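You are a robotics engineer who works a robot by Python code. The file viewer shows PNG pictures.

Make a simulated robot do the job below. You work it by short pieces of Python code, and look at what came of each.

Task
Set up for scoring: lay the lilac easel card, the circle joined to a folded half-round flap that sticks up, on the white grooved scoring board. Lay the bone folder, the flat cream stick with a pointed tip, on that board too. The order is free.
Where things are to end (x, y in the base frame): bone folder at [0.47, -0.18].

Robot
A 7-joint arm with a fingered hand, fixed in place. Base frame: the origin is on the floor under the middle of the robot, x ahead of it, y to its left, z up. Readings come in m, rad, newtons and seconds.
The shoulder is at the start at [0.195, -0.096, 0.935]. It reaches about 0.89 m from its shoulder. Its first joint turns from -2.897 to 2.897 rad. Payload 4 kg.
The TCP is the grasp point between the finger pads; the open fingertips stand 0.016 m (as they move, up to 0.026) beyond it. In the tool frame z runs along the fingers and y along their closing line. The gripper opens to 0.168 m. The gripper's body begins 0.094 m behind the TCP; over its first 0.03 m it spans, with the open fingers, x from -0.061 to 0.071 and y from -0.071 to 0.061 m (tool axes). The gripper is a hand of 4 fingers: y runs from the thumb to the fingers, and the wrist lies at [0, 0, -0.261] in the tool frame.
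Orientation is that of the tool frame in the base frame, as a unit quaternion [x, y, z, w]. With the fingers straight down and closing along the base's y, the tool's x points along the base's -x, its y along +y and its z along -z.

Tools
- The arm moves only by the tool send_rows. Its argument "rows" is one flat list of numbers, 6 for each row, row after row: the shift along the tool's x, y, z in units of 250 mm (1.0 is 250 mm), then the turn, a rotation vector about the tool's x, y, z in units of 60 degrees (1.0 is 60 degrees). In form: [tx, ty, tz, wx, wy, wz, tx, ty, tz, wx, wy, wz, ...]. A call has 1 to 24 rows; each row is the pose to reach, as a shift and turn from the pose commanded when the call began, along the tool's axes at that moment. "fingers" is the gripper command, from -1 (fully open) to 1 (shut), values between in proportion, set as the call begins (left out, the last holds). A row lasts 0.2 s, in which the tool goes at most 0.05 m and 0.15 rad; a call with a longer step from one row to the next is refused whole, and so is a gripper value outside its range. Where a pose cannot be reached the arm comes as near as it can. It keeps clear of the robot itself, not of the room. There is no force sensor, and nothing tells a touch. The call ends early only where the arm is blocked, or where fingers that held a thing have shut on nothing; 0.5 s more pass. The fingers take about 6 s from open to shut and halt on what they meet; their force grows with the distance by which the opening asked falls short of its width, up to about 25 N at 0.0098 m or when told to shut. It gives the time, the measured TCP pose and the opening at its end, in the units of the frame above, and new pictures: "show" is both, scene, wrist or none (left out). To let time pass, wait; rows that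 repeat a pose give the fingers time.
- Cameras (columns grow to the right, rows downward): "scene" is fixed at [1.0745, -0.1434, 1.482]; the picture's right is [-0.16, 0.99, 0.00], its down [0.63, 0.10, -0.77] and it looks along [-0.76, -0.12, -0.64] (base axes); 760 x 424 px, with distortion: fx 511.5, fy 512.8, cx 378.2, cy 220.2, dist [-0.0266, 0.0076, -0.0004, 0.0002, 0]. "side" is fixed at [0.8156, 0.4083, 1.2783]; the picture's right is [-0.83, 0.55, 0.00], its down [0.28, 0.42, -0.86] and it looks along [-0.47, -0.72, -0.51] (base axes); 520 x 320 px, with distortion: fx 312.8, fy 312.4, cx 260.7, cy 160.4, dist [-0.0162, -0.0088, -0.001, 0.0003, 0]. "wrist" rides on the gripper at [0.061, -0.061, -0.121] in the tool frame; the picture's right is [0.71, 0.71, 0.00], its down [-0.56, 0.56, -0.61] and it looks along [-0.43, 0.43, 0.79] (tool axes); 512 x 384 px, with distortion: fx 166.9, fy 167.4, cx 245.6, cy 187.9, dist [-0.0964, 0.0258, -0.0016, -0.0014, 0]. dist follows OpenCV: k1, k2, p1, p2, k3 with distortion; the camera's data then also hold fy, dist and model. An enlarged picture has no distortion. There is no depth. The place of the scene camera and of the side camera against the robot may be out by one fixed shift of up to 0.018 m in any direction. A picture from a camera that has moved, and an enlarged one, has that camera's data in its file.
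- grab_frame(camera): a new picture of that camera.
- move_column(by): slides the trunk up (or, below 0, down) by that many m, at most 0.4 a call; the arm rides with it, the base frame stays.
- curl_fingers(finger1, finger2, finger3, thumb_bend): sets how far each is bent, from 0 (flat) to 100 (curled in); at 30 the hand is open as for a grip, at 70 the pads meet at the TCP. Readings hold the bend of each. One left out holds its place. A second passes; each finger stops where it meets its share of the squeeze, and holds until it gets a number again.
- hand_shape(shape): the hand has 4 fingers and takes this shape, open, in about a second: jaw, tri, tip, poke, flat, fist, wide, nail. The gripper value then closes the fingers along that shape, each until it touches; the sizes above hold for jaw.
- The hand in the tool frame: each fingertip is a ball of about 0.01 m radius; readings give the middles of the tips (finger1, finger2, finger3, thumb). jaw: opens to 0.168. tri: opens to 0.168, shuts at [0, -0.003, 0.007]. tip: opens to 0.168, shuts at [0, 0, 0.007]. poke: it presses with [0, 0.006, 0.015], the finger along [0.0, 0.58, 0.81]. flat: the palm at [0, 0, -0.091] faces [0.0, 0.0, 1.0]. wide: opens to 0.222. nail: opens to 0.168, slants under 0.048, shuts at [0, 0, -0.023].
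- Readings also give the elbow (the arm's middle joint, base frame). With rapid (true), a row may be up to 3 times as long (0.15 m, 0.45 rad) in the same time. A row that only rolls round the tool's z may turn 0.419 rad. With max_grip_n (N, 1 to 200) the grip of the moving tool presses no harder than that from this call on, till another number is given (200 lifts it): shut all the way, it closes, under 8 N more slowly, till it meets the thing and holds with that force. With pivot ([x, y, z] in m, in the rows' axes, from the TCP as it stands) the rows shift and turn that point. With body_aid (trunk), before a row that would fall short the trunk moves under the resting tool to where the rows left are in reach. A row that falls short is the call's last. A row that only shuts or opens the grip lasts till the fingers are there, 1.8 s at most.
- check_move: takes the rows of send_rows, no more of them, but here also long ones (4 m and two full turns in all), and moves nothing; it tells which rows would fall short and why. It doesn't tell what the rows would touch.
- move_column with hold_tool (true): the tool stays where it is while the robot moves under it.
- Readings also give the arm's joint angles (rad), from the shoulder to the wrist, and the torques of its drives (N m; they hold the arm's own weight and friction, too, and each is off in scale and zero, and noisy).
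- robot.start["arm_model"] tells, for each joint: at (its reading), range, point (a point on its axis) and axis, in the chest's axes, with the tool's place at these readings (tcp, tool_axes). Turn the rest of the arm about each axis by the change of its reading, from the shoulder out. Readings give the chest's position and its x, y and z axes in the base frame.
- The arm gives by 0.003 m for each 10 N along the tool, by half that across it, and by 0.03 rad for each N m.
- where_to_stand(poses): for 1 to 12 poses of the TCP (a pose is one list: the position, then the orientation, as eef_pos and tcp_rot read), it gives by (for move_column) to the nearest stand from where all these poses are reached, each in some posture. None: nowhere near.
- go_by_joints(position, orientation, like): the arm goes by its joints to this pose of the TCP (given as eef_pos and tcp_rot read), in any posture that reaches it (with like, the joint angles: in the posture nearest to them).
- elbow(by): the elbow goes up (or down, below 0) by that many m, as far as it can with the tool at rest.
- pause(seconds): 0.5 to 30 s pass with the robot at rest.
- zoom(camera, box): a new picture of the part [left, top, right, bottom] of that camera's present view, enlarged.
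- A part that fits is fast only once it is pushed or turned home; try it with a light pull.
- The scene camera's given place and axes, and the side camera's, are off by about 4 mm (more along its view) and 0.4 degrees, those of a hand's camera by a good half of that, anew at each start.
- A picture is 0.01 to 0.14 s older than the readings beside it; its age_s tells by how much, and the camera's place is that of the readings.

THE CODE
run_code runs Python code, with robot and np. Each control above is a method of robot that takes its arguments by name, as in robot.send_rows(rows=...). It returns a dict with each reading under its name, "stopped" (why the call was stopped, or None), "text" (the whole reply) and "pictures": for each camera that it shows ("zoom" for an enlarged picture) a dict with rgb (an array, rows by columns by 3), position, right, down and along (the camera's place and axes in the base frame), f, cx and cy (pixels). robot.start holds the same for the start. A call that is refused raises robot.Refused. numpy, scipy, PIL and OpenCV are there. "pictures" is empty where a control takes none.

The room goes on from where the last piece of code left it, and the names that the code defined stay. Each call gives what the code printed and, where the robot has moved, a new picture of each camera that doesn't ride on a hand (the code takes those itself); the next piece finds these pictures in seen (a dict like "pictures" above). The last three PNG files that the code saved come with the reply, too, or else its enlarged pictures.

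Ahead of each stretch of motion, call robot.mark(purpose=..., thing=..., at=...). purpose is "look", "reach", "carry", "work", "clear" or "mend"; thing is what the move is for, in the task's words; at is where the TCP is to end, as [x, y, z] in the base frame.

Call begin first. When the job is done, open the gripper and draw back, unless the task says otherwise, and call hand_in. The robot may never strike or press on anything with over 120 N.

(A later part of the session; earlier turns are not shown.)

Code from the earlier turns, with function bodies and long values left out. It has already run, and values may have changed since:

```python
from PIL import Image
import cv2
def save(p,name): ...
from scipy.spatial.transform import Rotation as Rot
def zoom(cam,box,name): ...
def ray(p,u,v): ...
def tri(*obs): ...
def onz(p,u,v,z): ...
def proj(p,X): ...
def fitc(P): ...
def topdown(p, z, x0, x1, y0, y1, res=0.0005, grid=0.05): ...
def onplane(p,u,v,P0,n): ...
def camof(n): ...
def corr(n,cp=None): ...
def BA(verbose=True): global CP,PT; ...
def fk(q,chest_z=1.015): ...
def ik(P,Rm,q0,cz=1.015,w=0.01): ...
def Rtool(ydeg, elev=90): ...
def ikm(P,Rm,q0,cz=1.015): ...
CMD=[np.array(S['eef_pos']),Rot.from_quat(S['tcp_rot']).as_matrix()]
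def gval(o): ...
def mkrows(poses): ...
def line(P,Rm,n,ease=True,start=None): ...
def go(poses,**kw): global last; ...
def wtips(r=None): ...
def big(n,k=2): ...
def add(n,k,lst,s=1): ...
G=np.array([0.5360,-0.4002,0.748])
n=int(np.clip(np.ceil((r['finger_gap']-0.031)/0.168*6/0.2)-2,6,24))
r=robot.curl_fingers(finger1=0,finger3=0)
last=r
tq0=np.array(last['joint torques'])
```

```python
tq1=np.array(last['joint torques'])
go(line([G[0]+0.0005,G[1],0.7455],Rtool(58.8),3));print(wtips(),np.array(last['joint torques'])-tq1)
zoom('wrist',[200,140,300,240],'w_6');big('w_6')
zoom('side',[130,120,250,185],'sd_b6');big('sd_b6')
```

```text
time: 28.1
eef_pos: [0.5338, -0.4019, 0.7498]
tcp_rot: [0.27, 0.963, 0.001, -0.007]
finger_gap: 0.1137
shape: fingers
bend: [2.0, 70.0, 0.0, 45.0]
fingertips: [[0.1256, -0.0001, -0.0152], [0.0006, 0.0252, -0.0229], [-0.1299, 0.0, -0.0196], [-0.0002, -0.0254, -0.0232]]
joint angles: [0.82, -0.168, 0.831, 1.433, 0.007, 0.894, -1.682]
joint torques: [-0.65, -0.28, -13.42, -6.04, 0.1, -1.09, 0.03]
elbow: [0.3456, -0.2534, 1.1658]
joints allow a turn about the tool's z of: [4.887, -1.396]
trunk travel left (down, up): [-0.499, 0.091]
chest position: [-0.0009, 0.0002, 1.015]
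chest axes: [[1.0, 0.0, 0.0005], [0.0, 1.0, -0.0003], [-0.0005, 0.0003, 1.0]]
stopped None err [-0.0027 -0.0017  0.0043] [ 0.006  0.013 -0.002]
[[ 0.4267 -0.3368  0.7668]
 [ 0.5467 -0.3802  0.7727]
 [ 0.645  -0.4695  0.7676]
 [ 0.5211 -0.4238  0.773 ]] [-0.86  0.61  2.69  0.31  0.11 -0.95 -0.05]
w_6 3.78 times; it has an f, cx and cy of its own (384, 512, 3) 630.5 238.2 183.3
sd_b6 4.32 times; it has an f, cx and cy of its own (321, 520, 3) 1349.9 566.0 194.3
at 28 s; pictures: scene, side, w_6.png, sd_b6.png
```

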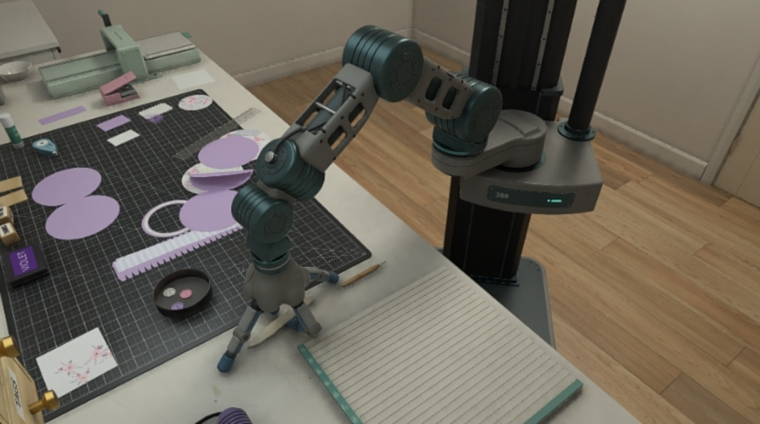

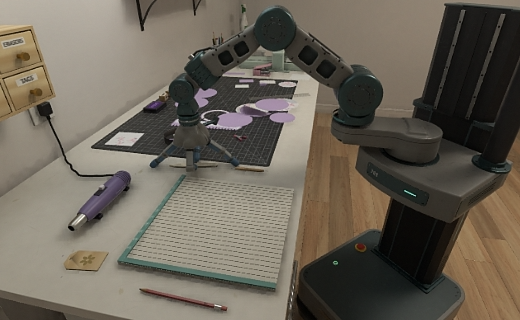

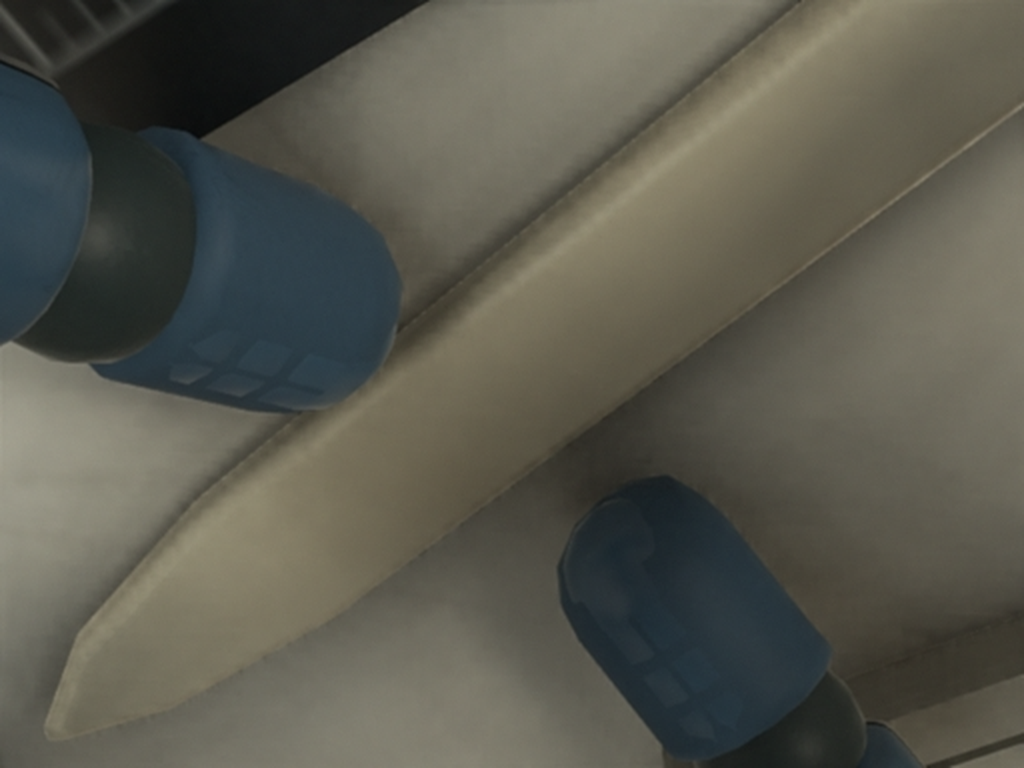

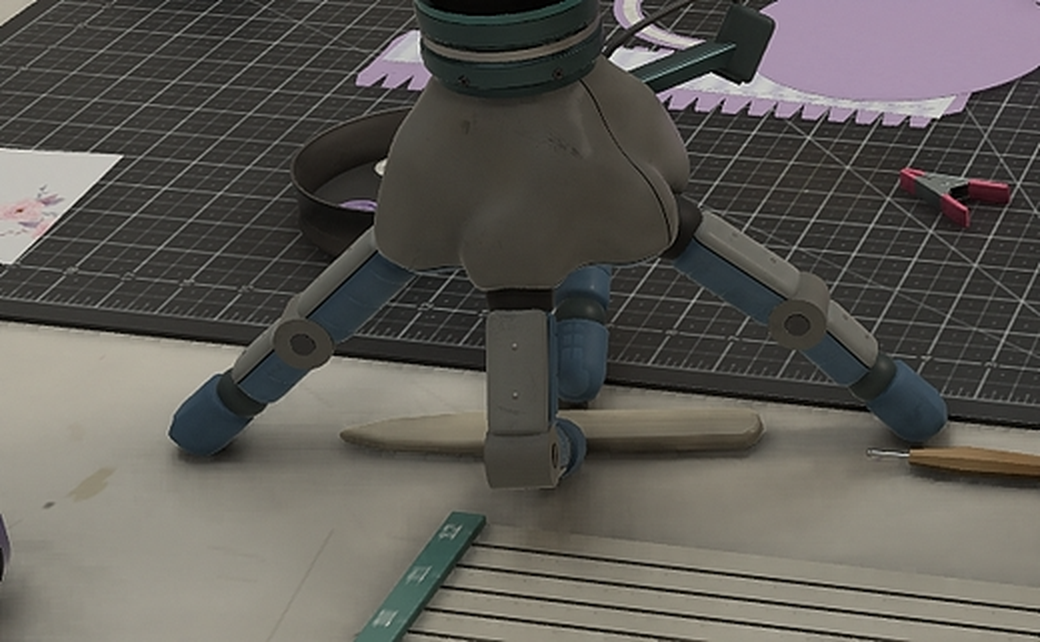

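```python
robot.mark(purpose='mend',thing='bone folder',at=[0.536,-0.400,0.774])
go(line([G[0]+0.0005,G[1],0.793],Rtool(58.8),4),max_grip_n=7)
r=robot.curl_fingers(finger2=63,thumb_bend=63);print(r['text']);last=r;print(wtips())
zoom('wrist',[150,60,350,270],'w_7');big('w_7')
```

```text
time: 29.3
eef_pos: [0.5353, -0.4011, 0.7936]
tcp_rot: [0.27, 0.963, -0.002, -0.001]
finger_gap: 0.1138
shape: fingers
bend: [0.0, 70.0, 0.0, 45.0]
fingertips: [[0.1256, -0.0001, -0.0152], [0.0006, 0.0252, -0.0229], [-0.131, -0.0004, -0.0197], [-0.0002, -0.0254, -0.0232]]
joint angles: [0.82, -0.166, 0.73, 1.44, 0.005, 0.974, -1.682]
joint torques: [-0.56, -0.28, -15.9, -7.1, 0.07, 0.01, 0.04]
elbow: [0.3336, -0.2413, 1.1858]
joints allow a turn about the tool's z of: [4.887, -1.396]
trunk travel left (down, up): [-0.499, 0.091]
chest position: [-0.0003, -0.0002, 1.0149]
chest axes: [[1.0, 0.0, -0.0001], [0.0, 1.0, 0.0001], [0.0001, -0.0001, 1.0]]
stopped None err [-0.0012 -0.0009  0.0006] [-0.003  0.003 -0.002]
time: 30.6
eef_pos: [0.5354, -0.4011, 0.7937]
tcp_rot: [0.27, 0.963, -0.002, -0.002]
finger_gap: 0.1124
shape: fingers
bend: [0.0, 72.0, 0.0, 54.0]
fingertips: [[0.1256, -0.0001, -0.0152], [-0.0003, 0.0199, -0.0213], [-0.131, -0.0004, -0.0197], [0.0001, -0.0184, -0.0162]]
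joint angles: [0.82, -0.166, 0.73, 1.438, 0.005, 0.976, -1.682]
joint torques: [-0.3, -0.53, -15.88, -6.94, 0.08, -0.1, 0.04]
elbow: [0.3336, -0.2413, 1.1858]
trunk travel left (down, up): [-0.499, 0.091]
chest position: [-0.0004, -0.0002, 1.0149]
chest axes: [[1.0, 0.0, 0.0], [0.0, 1.0, 0.0001], [0.0, -0.0001, 1.0]]
[[ 0.4281 -0.3358  0.8092]
 [ 0.5461 -0.3842  0.8149]
 [ 0.6472 -0.4695  0.813 ]
 [ 0.5258 -0.4167  0.81  ]]
w_7 1.71 times; it has an f, cx and cy of its own (384, 512, 3) 285.1 246.6 234.9
at 31 s; pictures: scene, side, w_7.png
```

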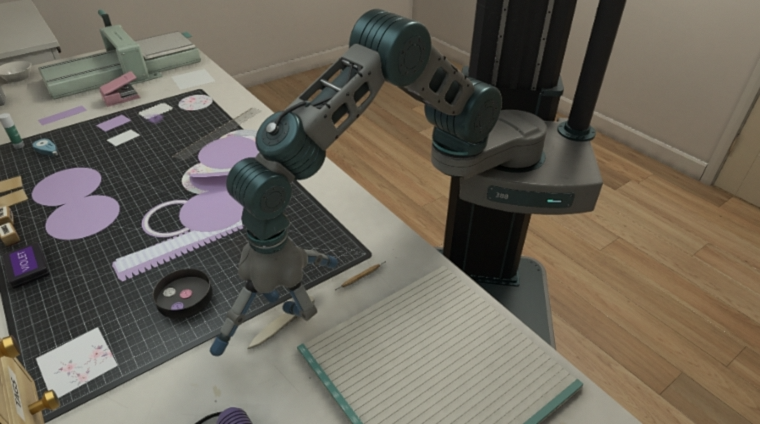

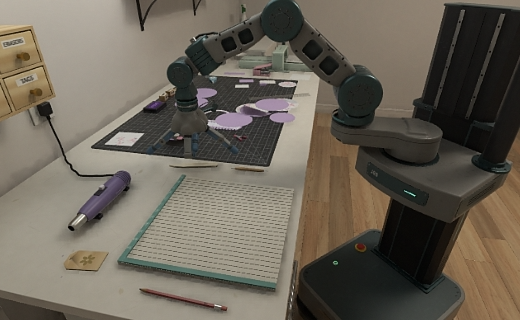

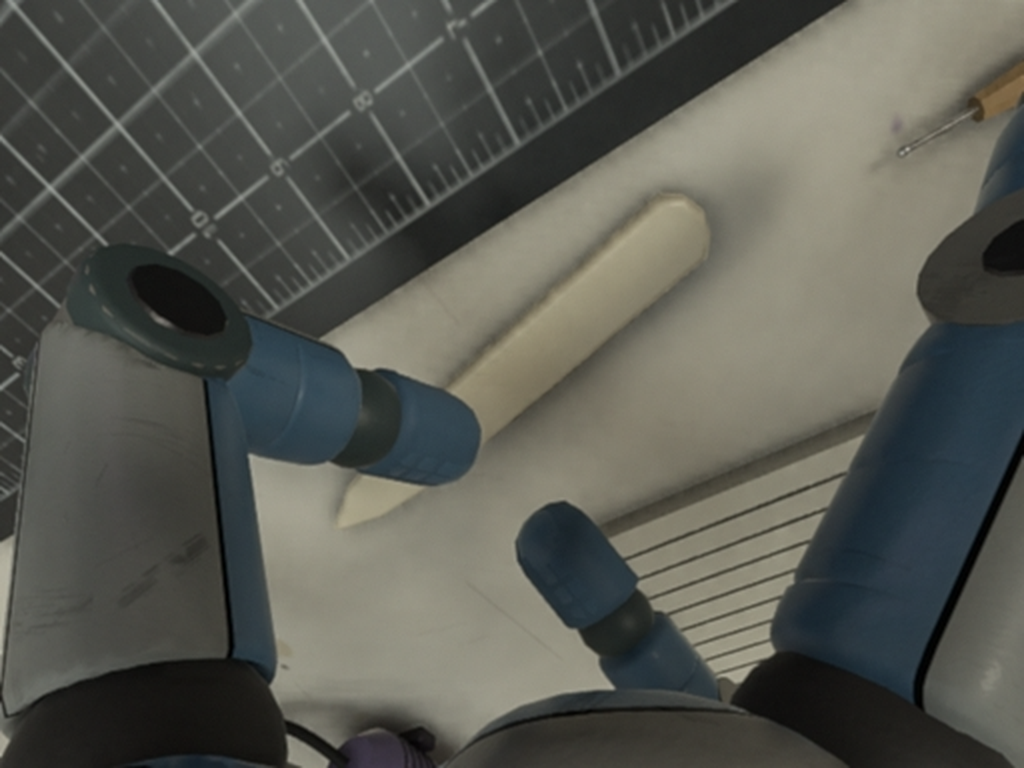

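```python
r=robot.hand_shape(shape='tip');print(r['fingertips'],r['finger_gap'],r['time'])
go(line([G[0]+0.0008,G[1]+0.0005,0.790],Rtool(58.8),22),fingers=gval(0.029),max_grip_n=25);print(wtips())
tq1=np.array(last['joint torques'])
if last['finger_gap']<0.033:
    go(line([G[0]+0.0008,G[1]+0.0005,0.7727],Rtool(58.8),5));print(wtips(),np.array(last['joint torques'])-tq1)
zoom('wrist',[150,60,350,270],'w_7');big('w_7')
zoom('scene',[245,295,325,355],'sc_b7');big('sc_b7')
```

```text
[[0.1237, 0.0001, -0.013], [0.0003, 0.0901, 0.007], [-0.1256, -0.0008, -0.0128], [0.0001, -0.0912, 0.0068]] 0.1658 31.5
time: 38.1
eef_pos: [0.5371, -0.4003, 0.7891]
tcp_rot: [0.27, 0.963, -0.002, -0.002]
finger_gap: 0.0286
shape: tip
bend: [5.0, 63.0, 5.0, 63.0]
fingertips: [[0.1239, 0.0001, -0.0121], [-0.0004, 0.0231, 0.0067], [-0.1239, -0.0002, -0.0121], [0.0001, -0.024, 0.0072]]
joint angles: [0.819, -0.166, 0.735, 1.443, 0.005, 0.967, -1.682]
joint torques: [-0.24, -0.58, -15.78, -6.8, 0.09, -0.08, 0.05]
elbow: [0.334, -0.2459, 1.1875]
joints allow a turn about the tool's z of: [4.887, -1.396]
trunk travel left (down, up): [-0.499, 0.091]
chest position: [-0.0004, -0.0002, 1.0149]
chest axes: [[1.0, 0.0, 0.0], [0.0, 1.0, 0.0001], [0.0, -0.0001, 1.0]]
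stopped None err [ 0.0003 -0.0006 -0.0009] [-0.003  0.005 -0.002]
[[ 0.4314 -0.3358  0.8015]
 [ 0.5494 -0.3808  0.7823]
 [ 0.6429 -0.4649  0.8009]
 [ 0.5245 -0.4208  0.782 ]]
time: 39.3
eef_pos: [0.5377, -0.4009, 0.7763]
tcp_rot: [0.27, 0.963, -0.001, -0.001]
finger_gap: 0.0292
shape: tip
bend: [5.0, 63.0, 5.0, 63.0]
fingertips: [[0.1239, 0.0001, -0.0121], [0.0001, 0.0244, 0.0059], [-0.1239, -0.0002, -0.0121], [0.0001, -0.024, 0.0072]]
joint angles: [0.817, -0.166, 0.764, 1.447, 0.003, 0.932, -1.681]
joint torques: [-0.12, -0.02, -13.15, -5.69, 0.05, -0.43, 0.0]
elbow: [0.3372, -0.2467, 1.1774]
joints allow a turn about the tool's z of: [4.887, -1.396]
trunk travel left (down, up): [-0.499, 0.091]
chest position: [-0.0008, 0.0001, 1.0151]
chest axes: [[1.0, 0.0, 0.0004], [0.0, 1.0, -0.0003], [-0.0004, 0.0003, 1.0]]
stopped None err [ 0.0009 -0.0012  0.0036] [-0.001  0.002 -0.002]
[[ 0.4319 -0.3364  0.7886]
 [ 0.5503 -0.38    0.7703]
 [ 0.6435 -0.4655  0.7882]
 [ 0.5251 -0.4214  0.7692]] [ 0.12  0.56  2.63  1.11 -0.04 -0.35 -0.05]
w_7 1.71 times; it has an f, cx and cy of its own (384, 512, 3) 285.1 246.6 234.9
sc_b7 6.99 times; it has an f, cx and cy of its own (422, 760, 3) 3573.1 1033.2 -521.8
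at 39 s; pictures: scene, side, w_7.png, sc_b7.png
```

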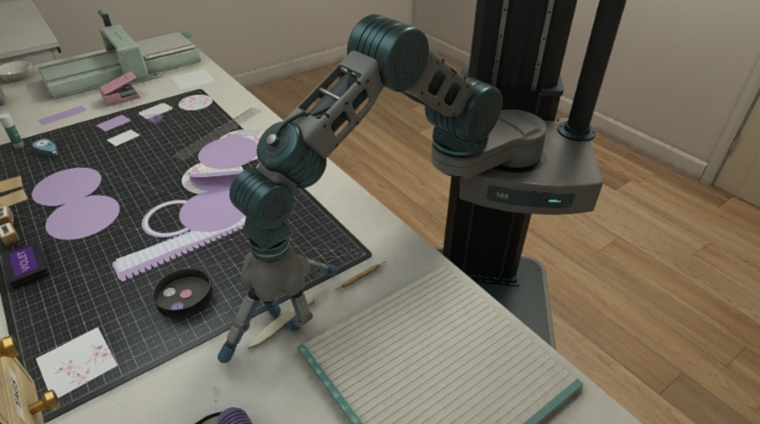

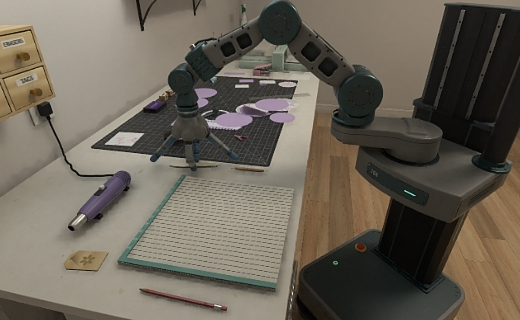

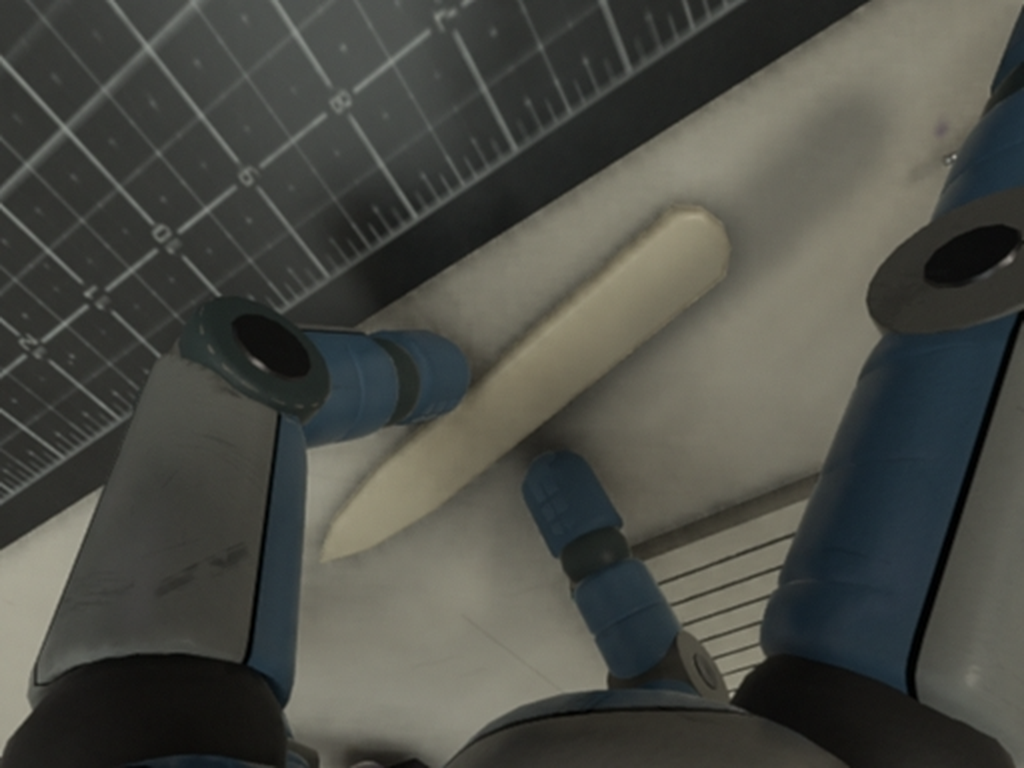

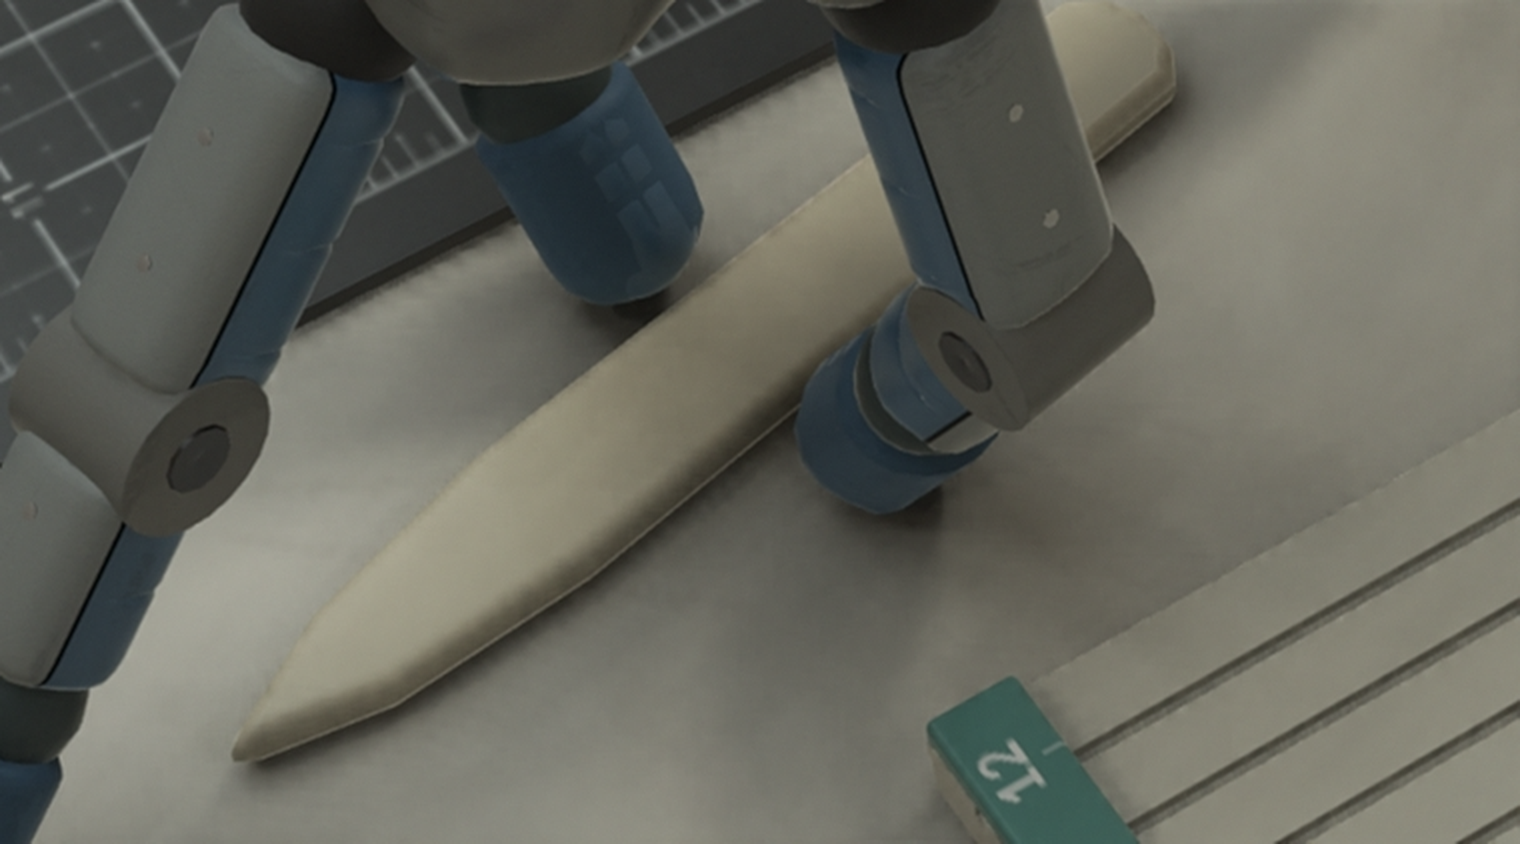

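```python
def Rtilt(ydeg,t):  # tool +x side raised by t degrees
    return Rtool(ydeg)@Rot.from_rotvec([0,np.radians(t),0]).as_matrix()
RB=Rtilt(58.8,4.0);print(RB[:,0])
PB=np.array([0.5362,-0.3997,0.768])   # wanted middle between the nail tips
TB=PB-RB@np.array([0,0,-0.023])
robot.mark(purpose='mend',thing='bone folder',at=TB.round(4).tolist())
go(line([CMD[0][0],CMD[0][1],0.800],Rtool(58.8),3))
r=robot.hand_shape(shape='nail')
go(line([TB[0],TB[1],0.799],RB,22),fingers=gval(0.0275))
r=robot.curl_fingers(finger1=0,finger3=90);print(r['text']);last=r;print(wtips())
zoom('wrist',[150,60,350,270],'w_8');big('w_8')
zoom('side',[130,100,250,185],'sd_b8');big('sd_b8')
```

```text
[-0.85328064  0.51676512  0.06975647]
time: 40.4
eef_pos: [0.5356, -0.3995, 0.8002]
tcp_rot: [0.27, 0.963, -0.002, -0.002]
finger_gap: 0.0296
shape: tip
bend: [5.0, 63.0, 5.0, 63.0]
fingertips: [[0.1239, 0.0001, -0.0121], [0.0011, 0.024, 0.0069], [-0.1239, -0.0002, -0.0121], [0.0001, -0.024, 0.0072]]
joint angles: [0.817, -0.162, 0.716, 1.44, 0.005, 0.99, -1.682]
joint torques: [-0.64, -0.27, -15.59, -7.21, 0.1, 0.0, 0.04]
elbow: [0.3333, -0.2412, 1.1917]
joints allow a turn about the tool's z of: [4.887, -1.396]
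trunk travel left (down, up): [-0.499, 0.091]
chest position: [-0.0003, -0.0002, 1.0149]
chest axes: [[1.0, 0.0, -0.0001], [0.0, 1.0, 0.0001], [0.0001, -0.0001, 1.0]]
stopped None err [-0.0012  0.0002  0.0002] [-0.003  0.005 -0.002]
time: 45.8
eef_pos: [0.5353, -0.3998, 0.799]
tcp_rot: [0.27, 0.962, 0.01, -0.031]
finger_gap: 0.0273
shape: nail
bend: [4.0, 71.0, 4.0, 47.0]
fingertips: [[0.1248, 0.0003, -0.0129], [-0.0003, 0.0237, -0.0227], [-0.124, 0.0, -0.013], [-0.0005, -0.0235, -0.0234]]
joint angles: [0.806, -0.148, 0.775, 1.339, 0.009, 1.093, -1.689]
joint torques: [-0.21, -0.36, -16.6, -6.76, 0.01, -0.02, 0.04]
elbow: [0.3434, -0.2468, 1.1772]
joints allow a turn about the tool's z of: [4.887, -1.396]
trunk travel left (down, up): [-0.499, 0.091]
chest position: [-0.0004, -0.0002, 1.0149]
chest axes: [[1.0, 0.0, 0.0], [0.0, 1.0, 0.0001], [0.0, -0.0001, 1.0]]
stopped None err [ 0.0005 -0.0009  0.    ] [-0.    -0.005 -0.003]
time: 47.1
eef_pos: [0.5353, -0.3998, 0.7991]
tcp_rot: [0.27, 0.962, 0.01, -0.031]
finger_gap: 0.1156
shape: fingers
bend: [0.0, 71.0, 35.0, 47.0]
fingertips: [[0.1279, 0.0004, -0.0163], [-0.0003, 0.0237, -0.0227], [-0.0817, -0.0001, 0.0113], [-0.0005, -0.0235, -0.0234]]
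joint angles: [0.806, -0.148, 0.775, 1.34, 0.009, 1.093, -1.689]
joint torques: [-0.31, -0.46, -16.28, -6.86, 0.08, 0.02, 0.04]
elbow: [0.3434, -0.2468, 1.1772]
trunk travel left (down, up): [-0.499, 0.091]
chest position: [-0.0004, -0.0002, 1.0149]
chest axes: [[1.0, 0.0, 0.0], [0.0, 1.0, 0.0001], [0.0, -0.0001, 1.0]]
[[ 0.4274 -0.3336  0.8237]
 [ 0.5491 -0.3805  0.8218]
 [ 0.6043 -0.4419  0.7825]
 [ 0.5248 -0.421   0.8224]]
w_8 1.71 times; it has an f, cx and cy of its own (384, 512, 3) 285.1 246.6 234.9
sd_b8 3.76 times; it has an f, cx and cy of its own (321, 520, 3) 1176.0 526.6 227.8
at 47 s; pictures: scene, side, w_8.png, sd_b8.png
```

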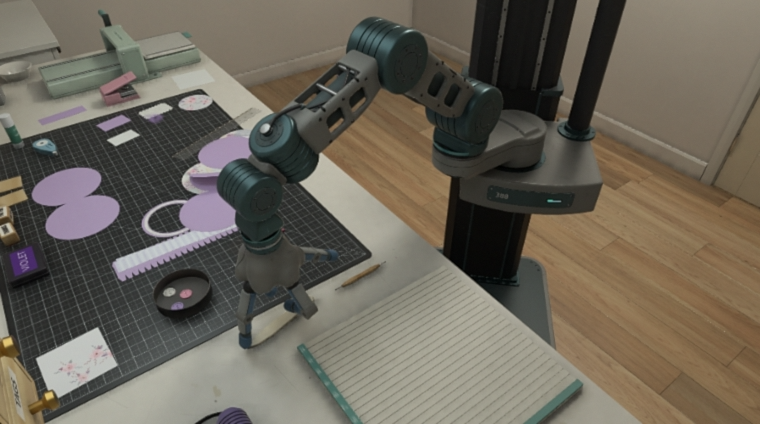

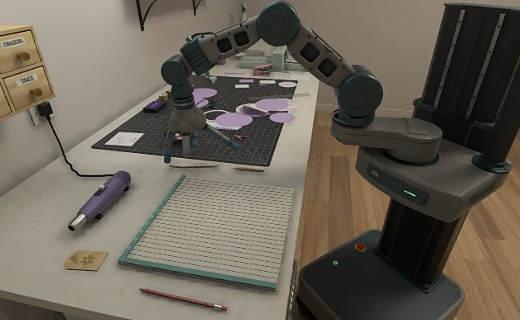

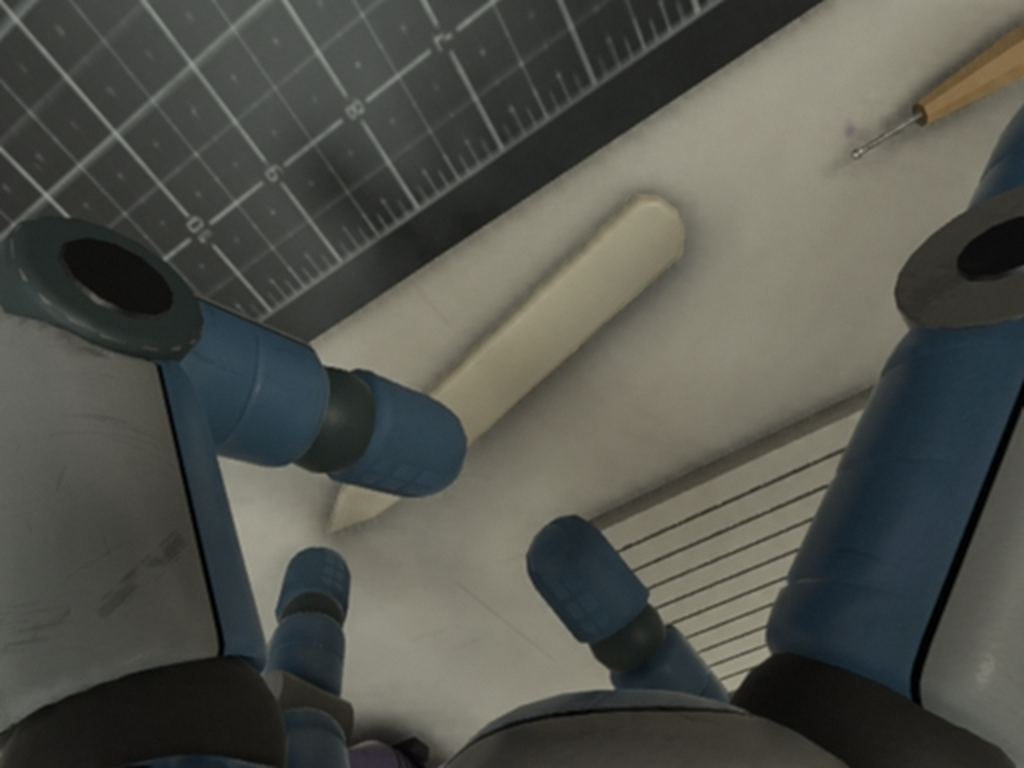

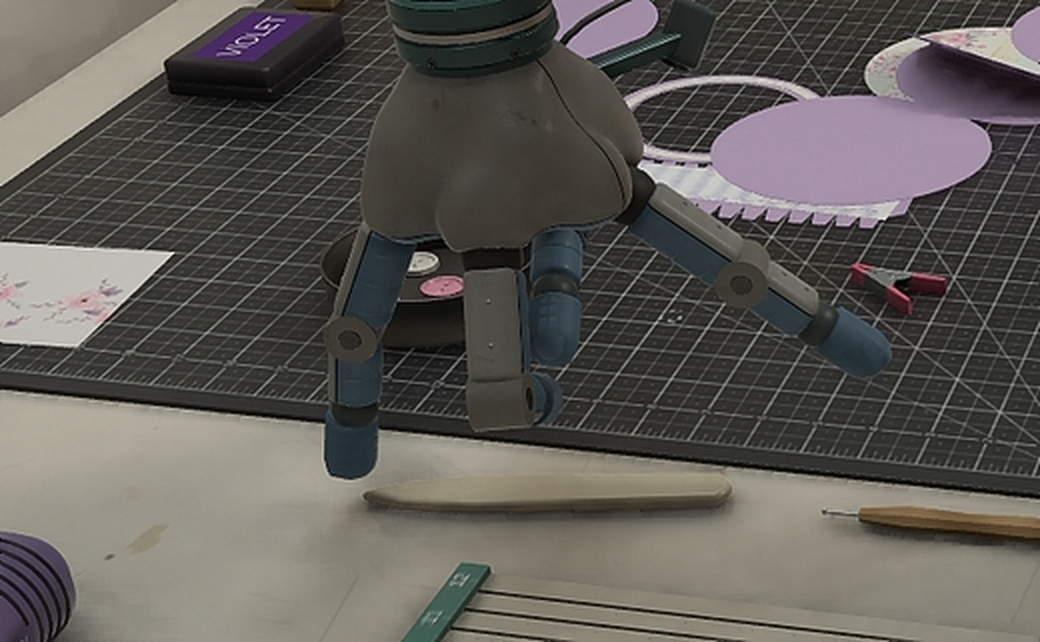

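```python
r=robot.pause(seconds=2.2);last=r;print(r['time'],r['bend'],r['fingertips']);print(wtips())
zoom('wrist',[150,60,350,270],'w_8');big('w_8')
zoom('side',[130,100,250,185],'sd_b8');big('sd_b8')
```

```text
49.3 [0.0, 71.0, 79.0, 47.0] [[0.1279, 0.0004, -0.0163], [-0.0003, 0.0237, -0.0227], [0.0091, 0.0, -0.006], [-0.0005, -0.0235, -0.0234]]
[[ 0.4274 -0.3336  0.8237]
 [ 0.5491 -0.3805  0.8218]
 [ 0.5279 -0.3953  0.8057]
 [ 0.5248 -0.421   0.8224]]
w_8 1.71 times; it has an f, cx and cy of its own (384, 512, 3) 285.1 246.6 234.9
sd_b8 3.76 times; it has an f, cx and cy of its own (321, 520, 3) 1176.0 526.6 227.8
at 49 s; pictures: scene, side, w_8.png, sd_b8.png
```

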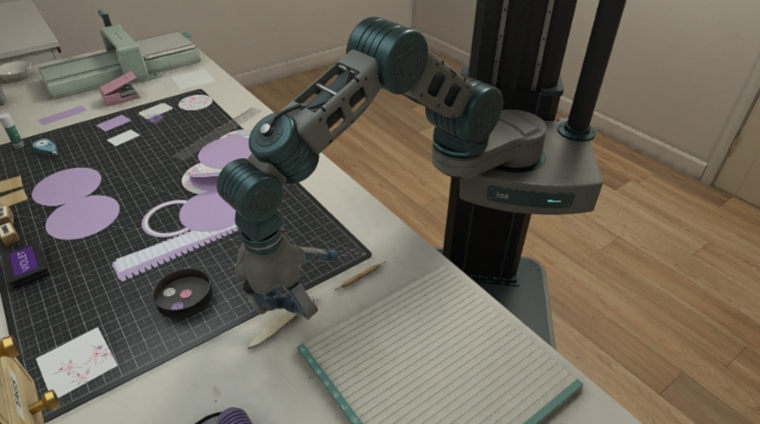

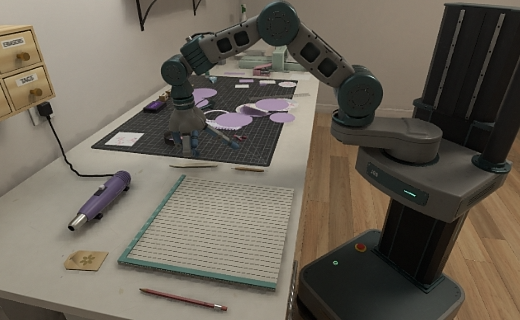

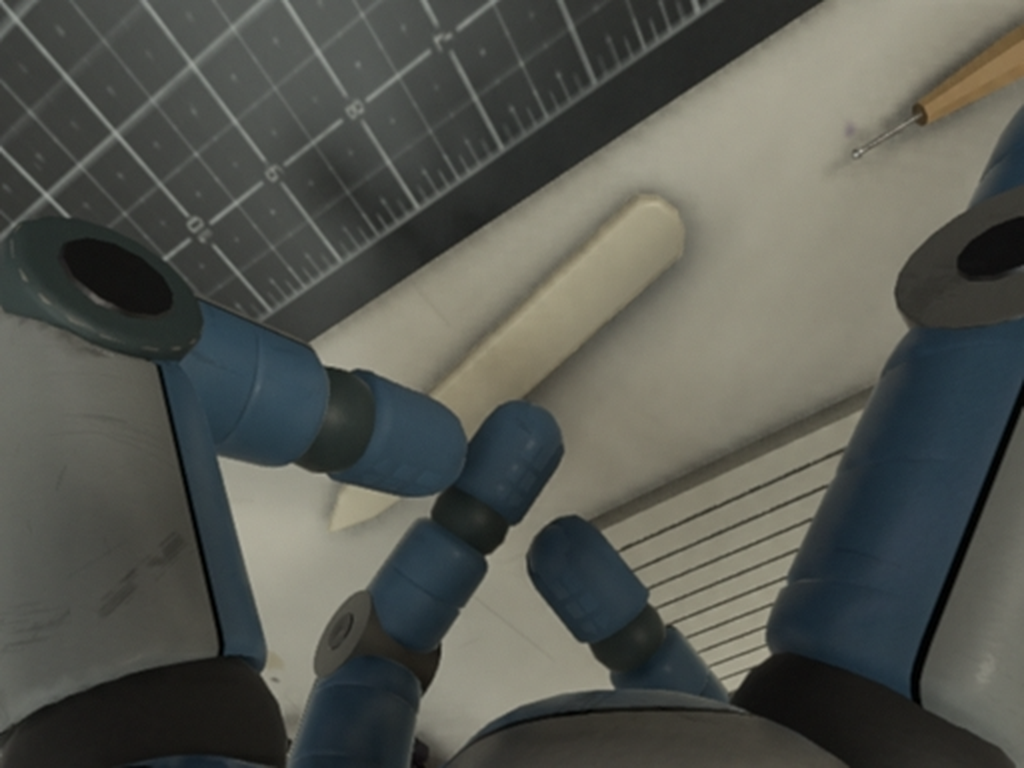

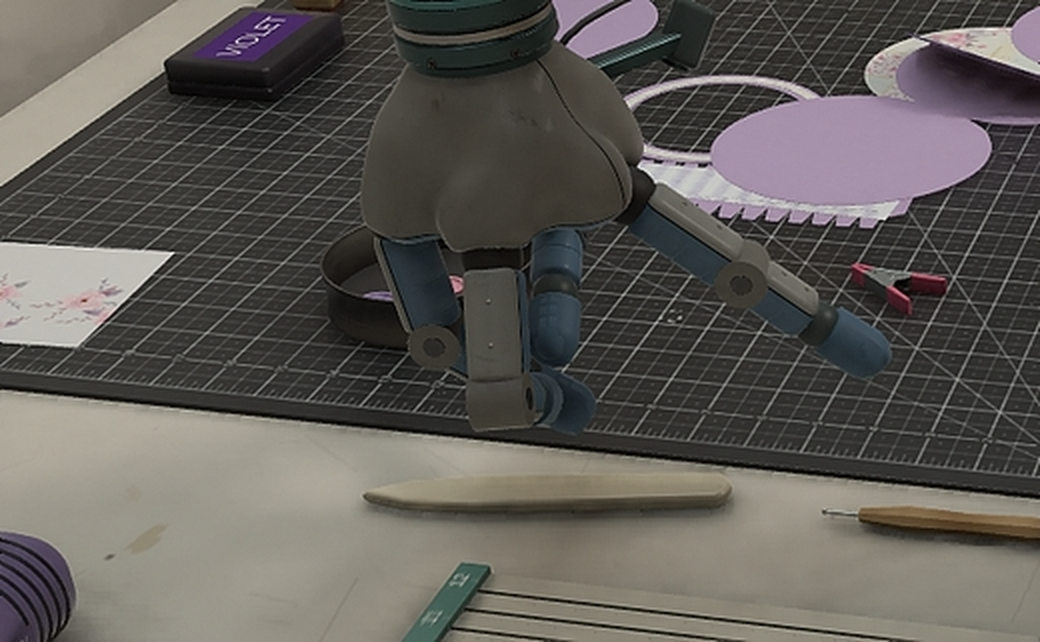

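```python
r=robot.curl_fingers(finger3=100);last=r;print(r['time'],r['bend'],r['fingertips']);print(wtips())
zoom('wrist',[150,60,350,270],'w_8');big('w_8')
zoom('side',[130,100,250,185],'sd_b8');big('sd_b8')
```

```text
50.7 [0.0, 71.0, 90.0, 47.0] [[0.1279, 0.0004, -0.0163], [-0.0003, 0.0237, -0.0227], [0.0232, -0.0004, -0.0275], [-0.0005, -0.0235, -0.0234]]
[[ 0.4274 -0.3336  0.8237]
 [ 0.5491 -0.3805  0.8218]
 [ 0.5168 -0.3891  0.8281]
 [ 0.5248 -0.421   0.8224]]
w_8 1.71 times; it has an f, cx and cy of its own (384, 512, 3) 285.1 246.6 234.9
sd_b8 3.76 times; it has an f, cx and cy of its own (321, 520, 3) 1176.0 526.6 227.8
at 51 s; pictures: scene, side, w_8.png, sd_b8.png
```

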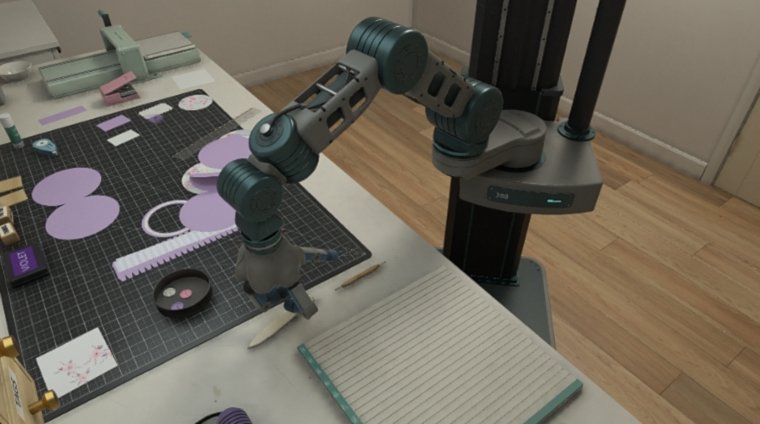

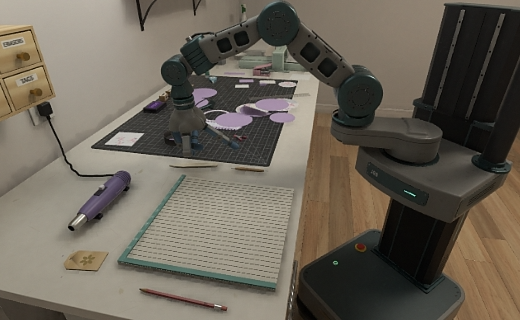

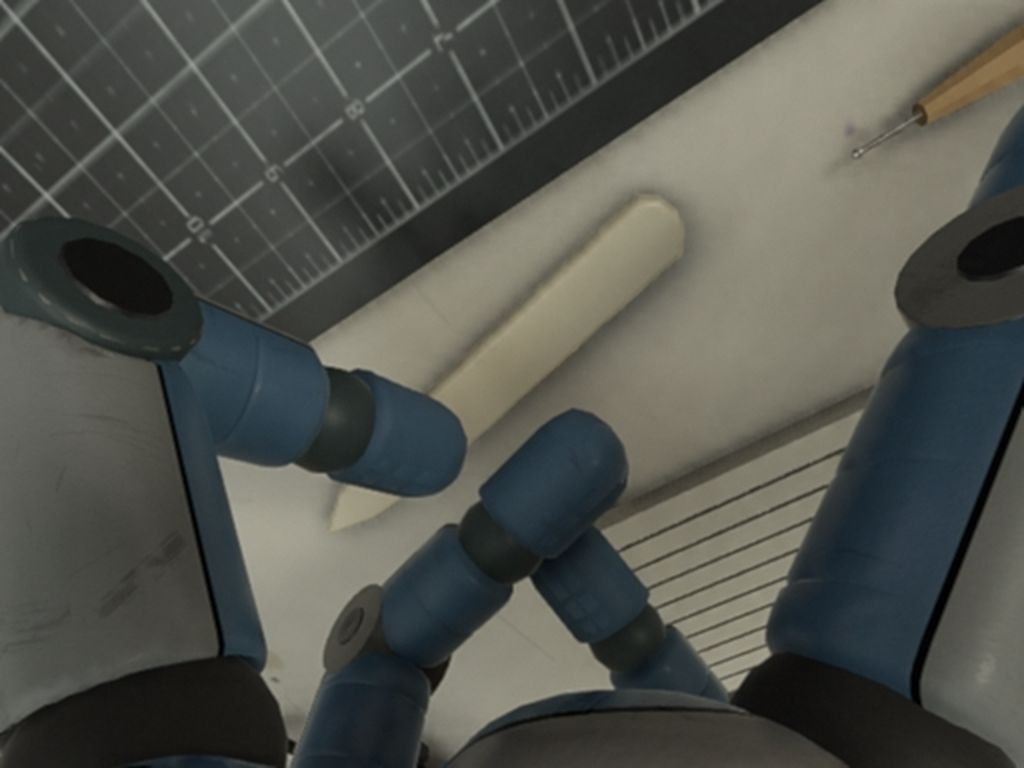

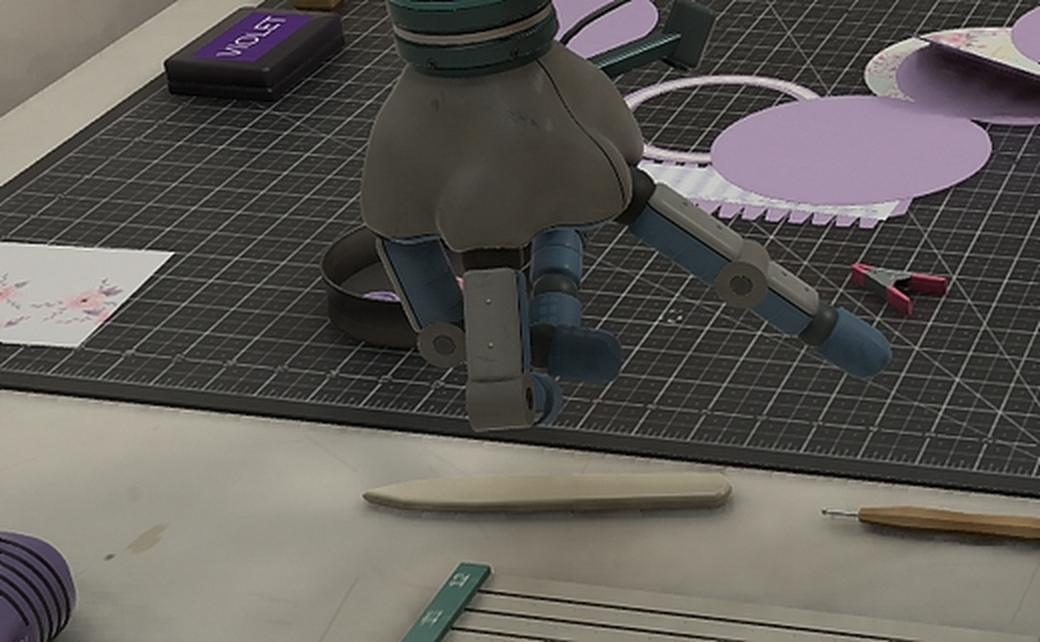

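```python
go(line([TB[0],TB[1],0.760],RB,7));print(wtips())
zoom('wrist',[150,60,350,270],'w_8');big('w_8')
zoom('scene',[245,295,325,355],'sc_b8');big('sc_b8')
im=topdown(corr('w_8'),0.766,0.45,0.63,-0.47,-0.34,res=0.00025,grid=0.02)
for X in wtips()[[1,3]]: cv2.circle(im,(int((X[0]-0.45)/0.00025),int((-0.34-X[1])/0.00025)),38,(255,0,0),1)
Image.fromarray(im).save('td.png')
```

```text
time: 52.6
eef_pos: [0.536, -0.3996, 0.7596]
tcp_rot: [0.27, 0.962, 0.01, -0.031]
finger_gap: 0.1156
shape: fingers
bend: [0.0, 71.0, 100.0, 47.0]
fingertips: [[0.1279, 0.0004, -0.0163], [-0.0003, 0.0237, -0.0227], [0.0227, -0.0003, -0.0531], [-0.0005, -0.0235, -0.0234]]
joint angles: [0.805, -0.148, 0.848, 1.356, 0.009, 1.002, -1.689]
joint torques: [-0.76, -0.4, -16.4, -6.77, 0.1, 0.12, 0.06]
elbow: [0.3516, -0.2553, 1.1606]
joints allow a turn about the tool's z of: [4.887, -1.396]
trunk travel left (down, up): [-0.499, 0.091]
chest position: [-0.0003, -0.0002, 1.0149]
chest axes: [[1.0, 0.0, -0.0001], [0.0, 1.0, 0.0001], [0.0001, -0.0001, 1.0]]
stopped None err [ 0.0012 -0.0007 -0.0004] [-0.    -0.005 -0.003]
[[ 0.4281 -0.3334  0.7842]
 [ 0.5498 -0.3803  0.7823]
 [ 0.5194 -0.39    0.8141]
 [ 0.5255 -0.4208  0.7829]]
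w_8 1.71 times; it has an f, cx and cy of its own (384, 512, 3) 285.1 246.6 234.9
sc_b8 6.99 times; it has an f, cx and cy of its own (422, 760, 3) 3573.1 1033.2 -521.8
at 53 s; pictures: scene, side, w_8.png, sc_b8.png, td.png
```

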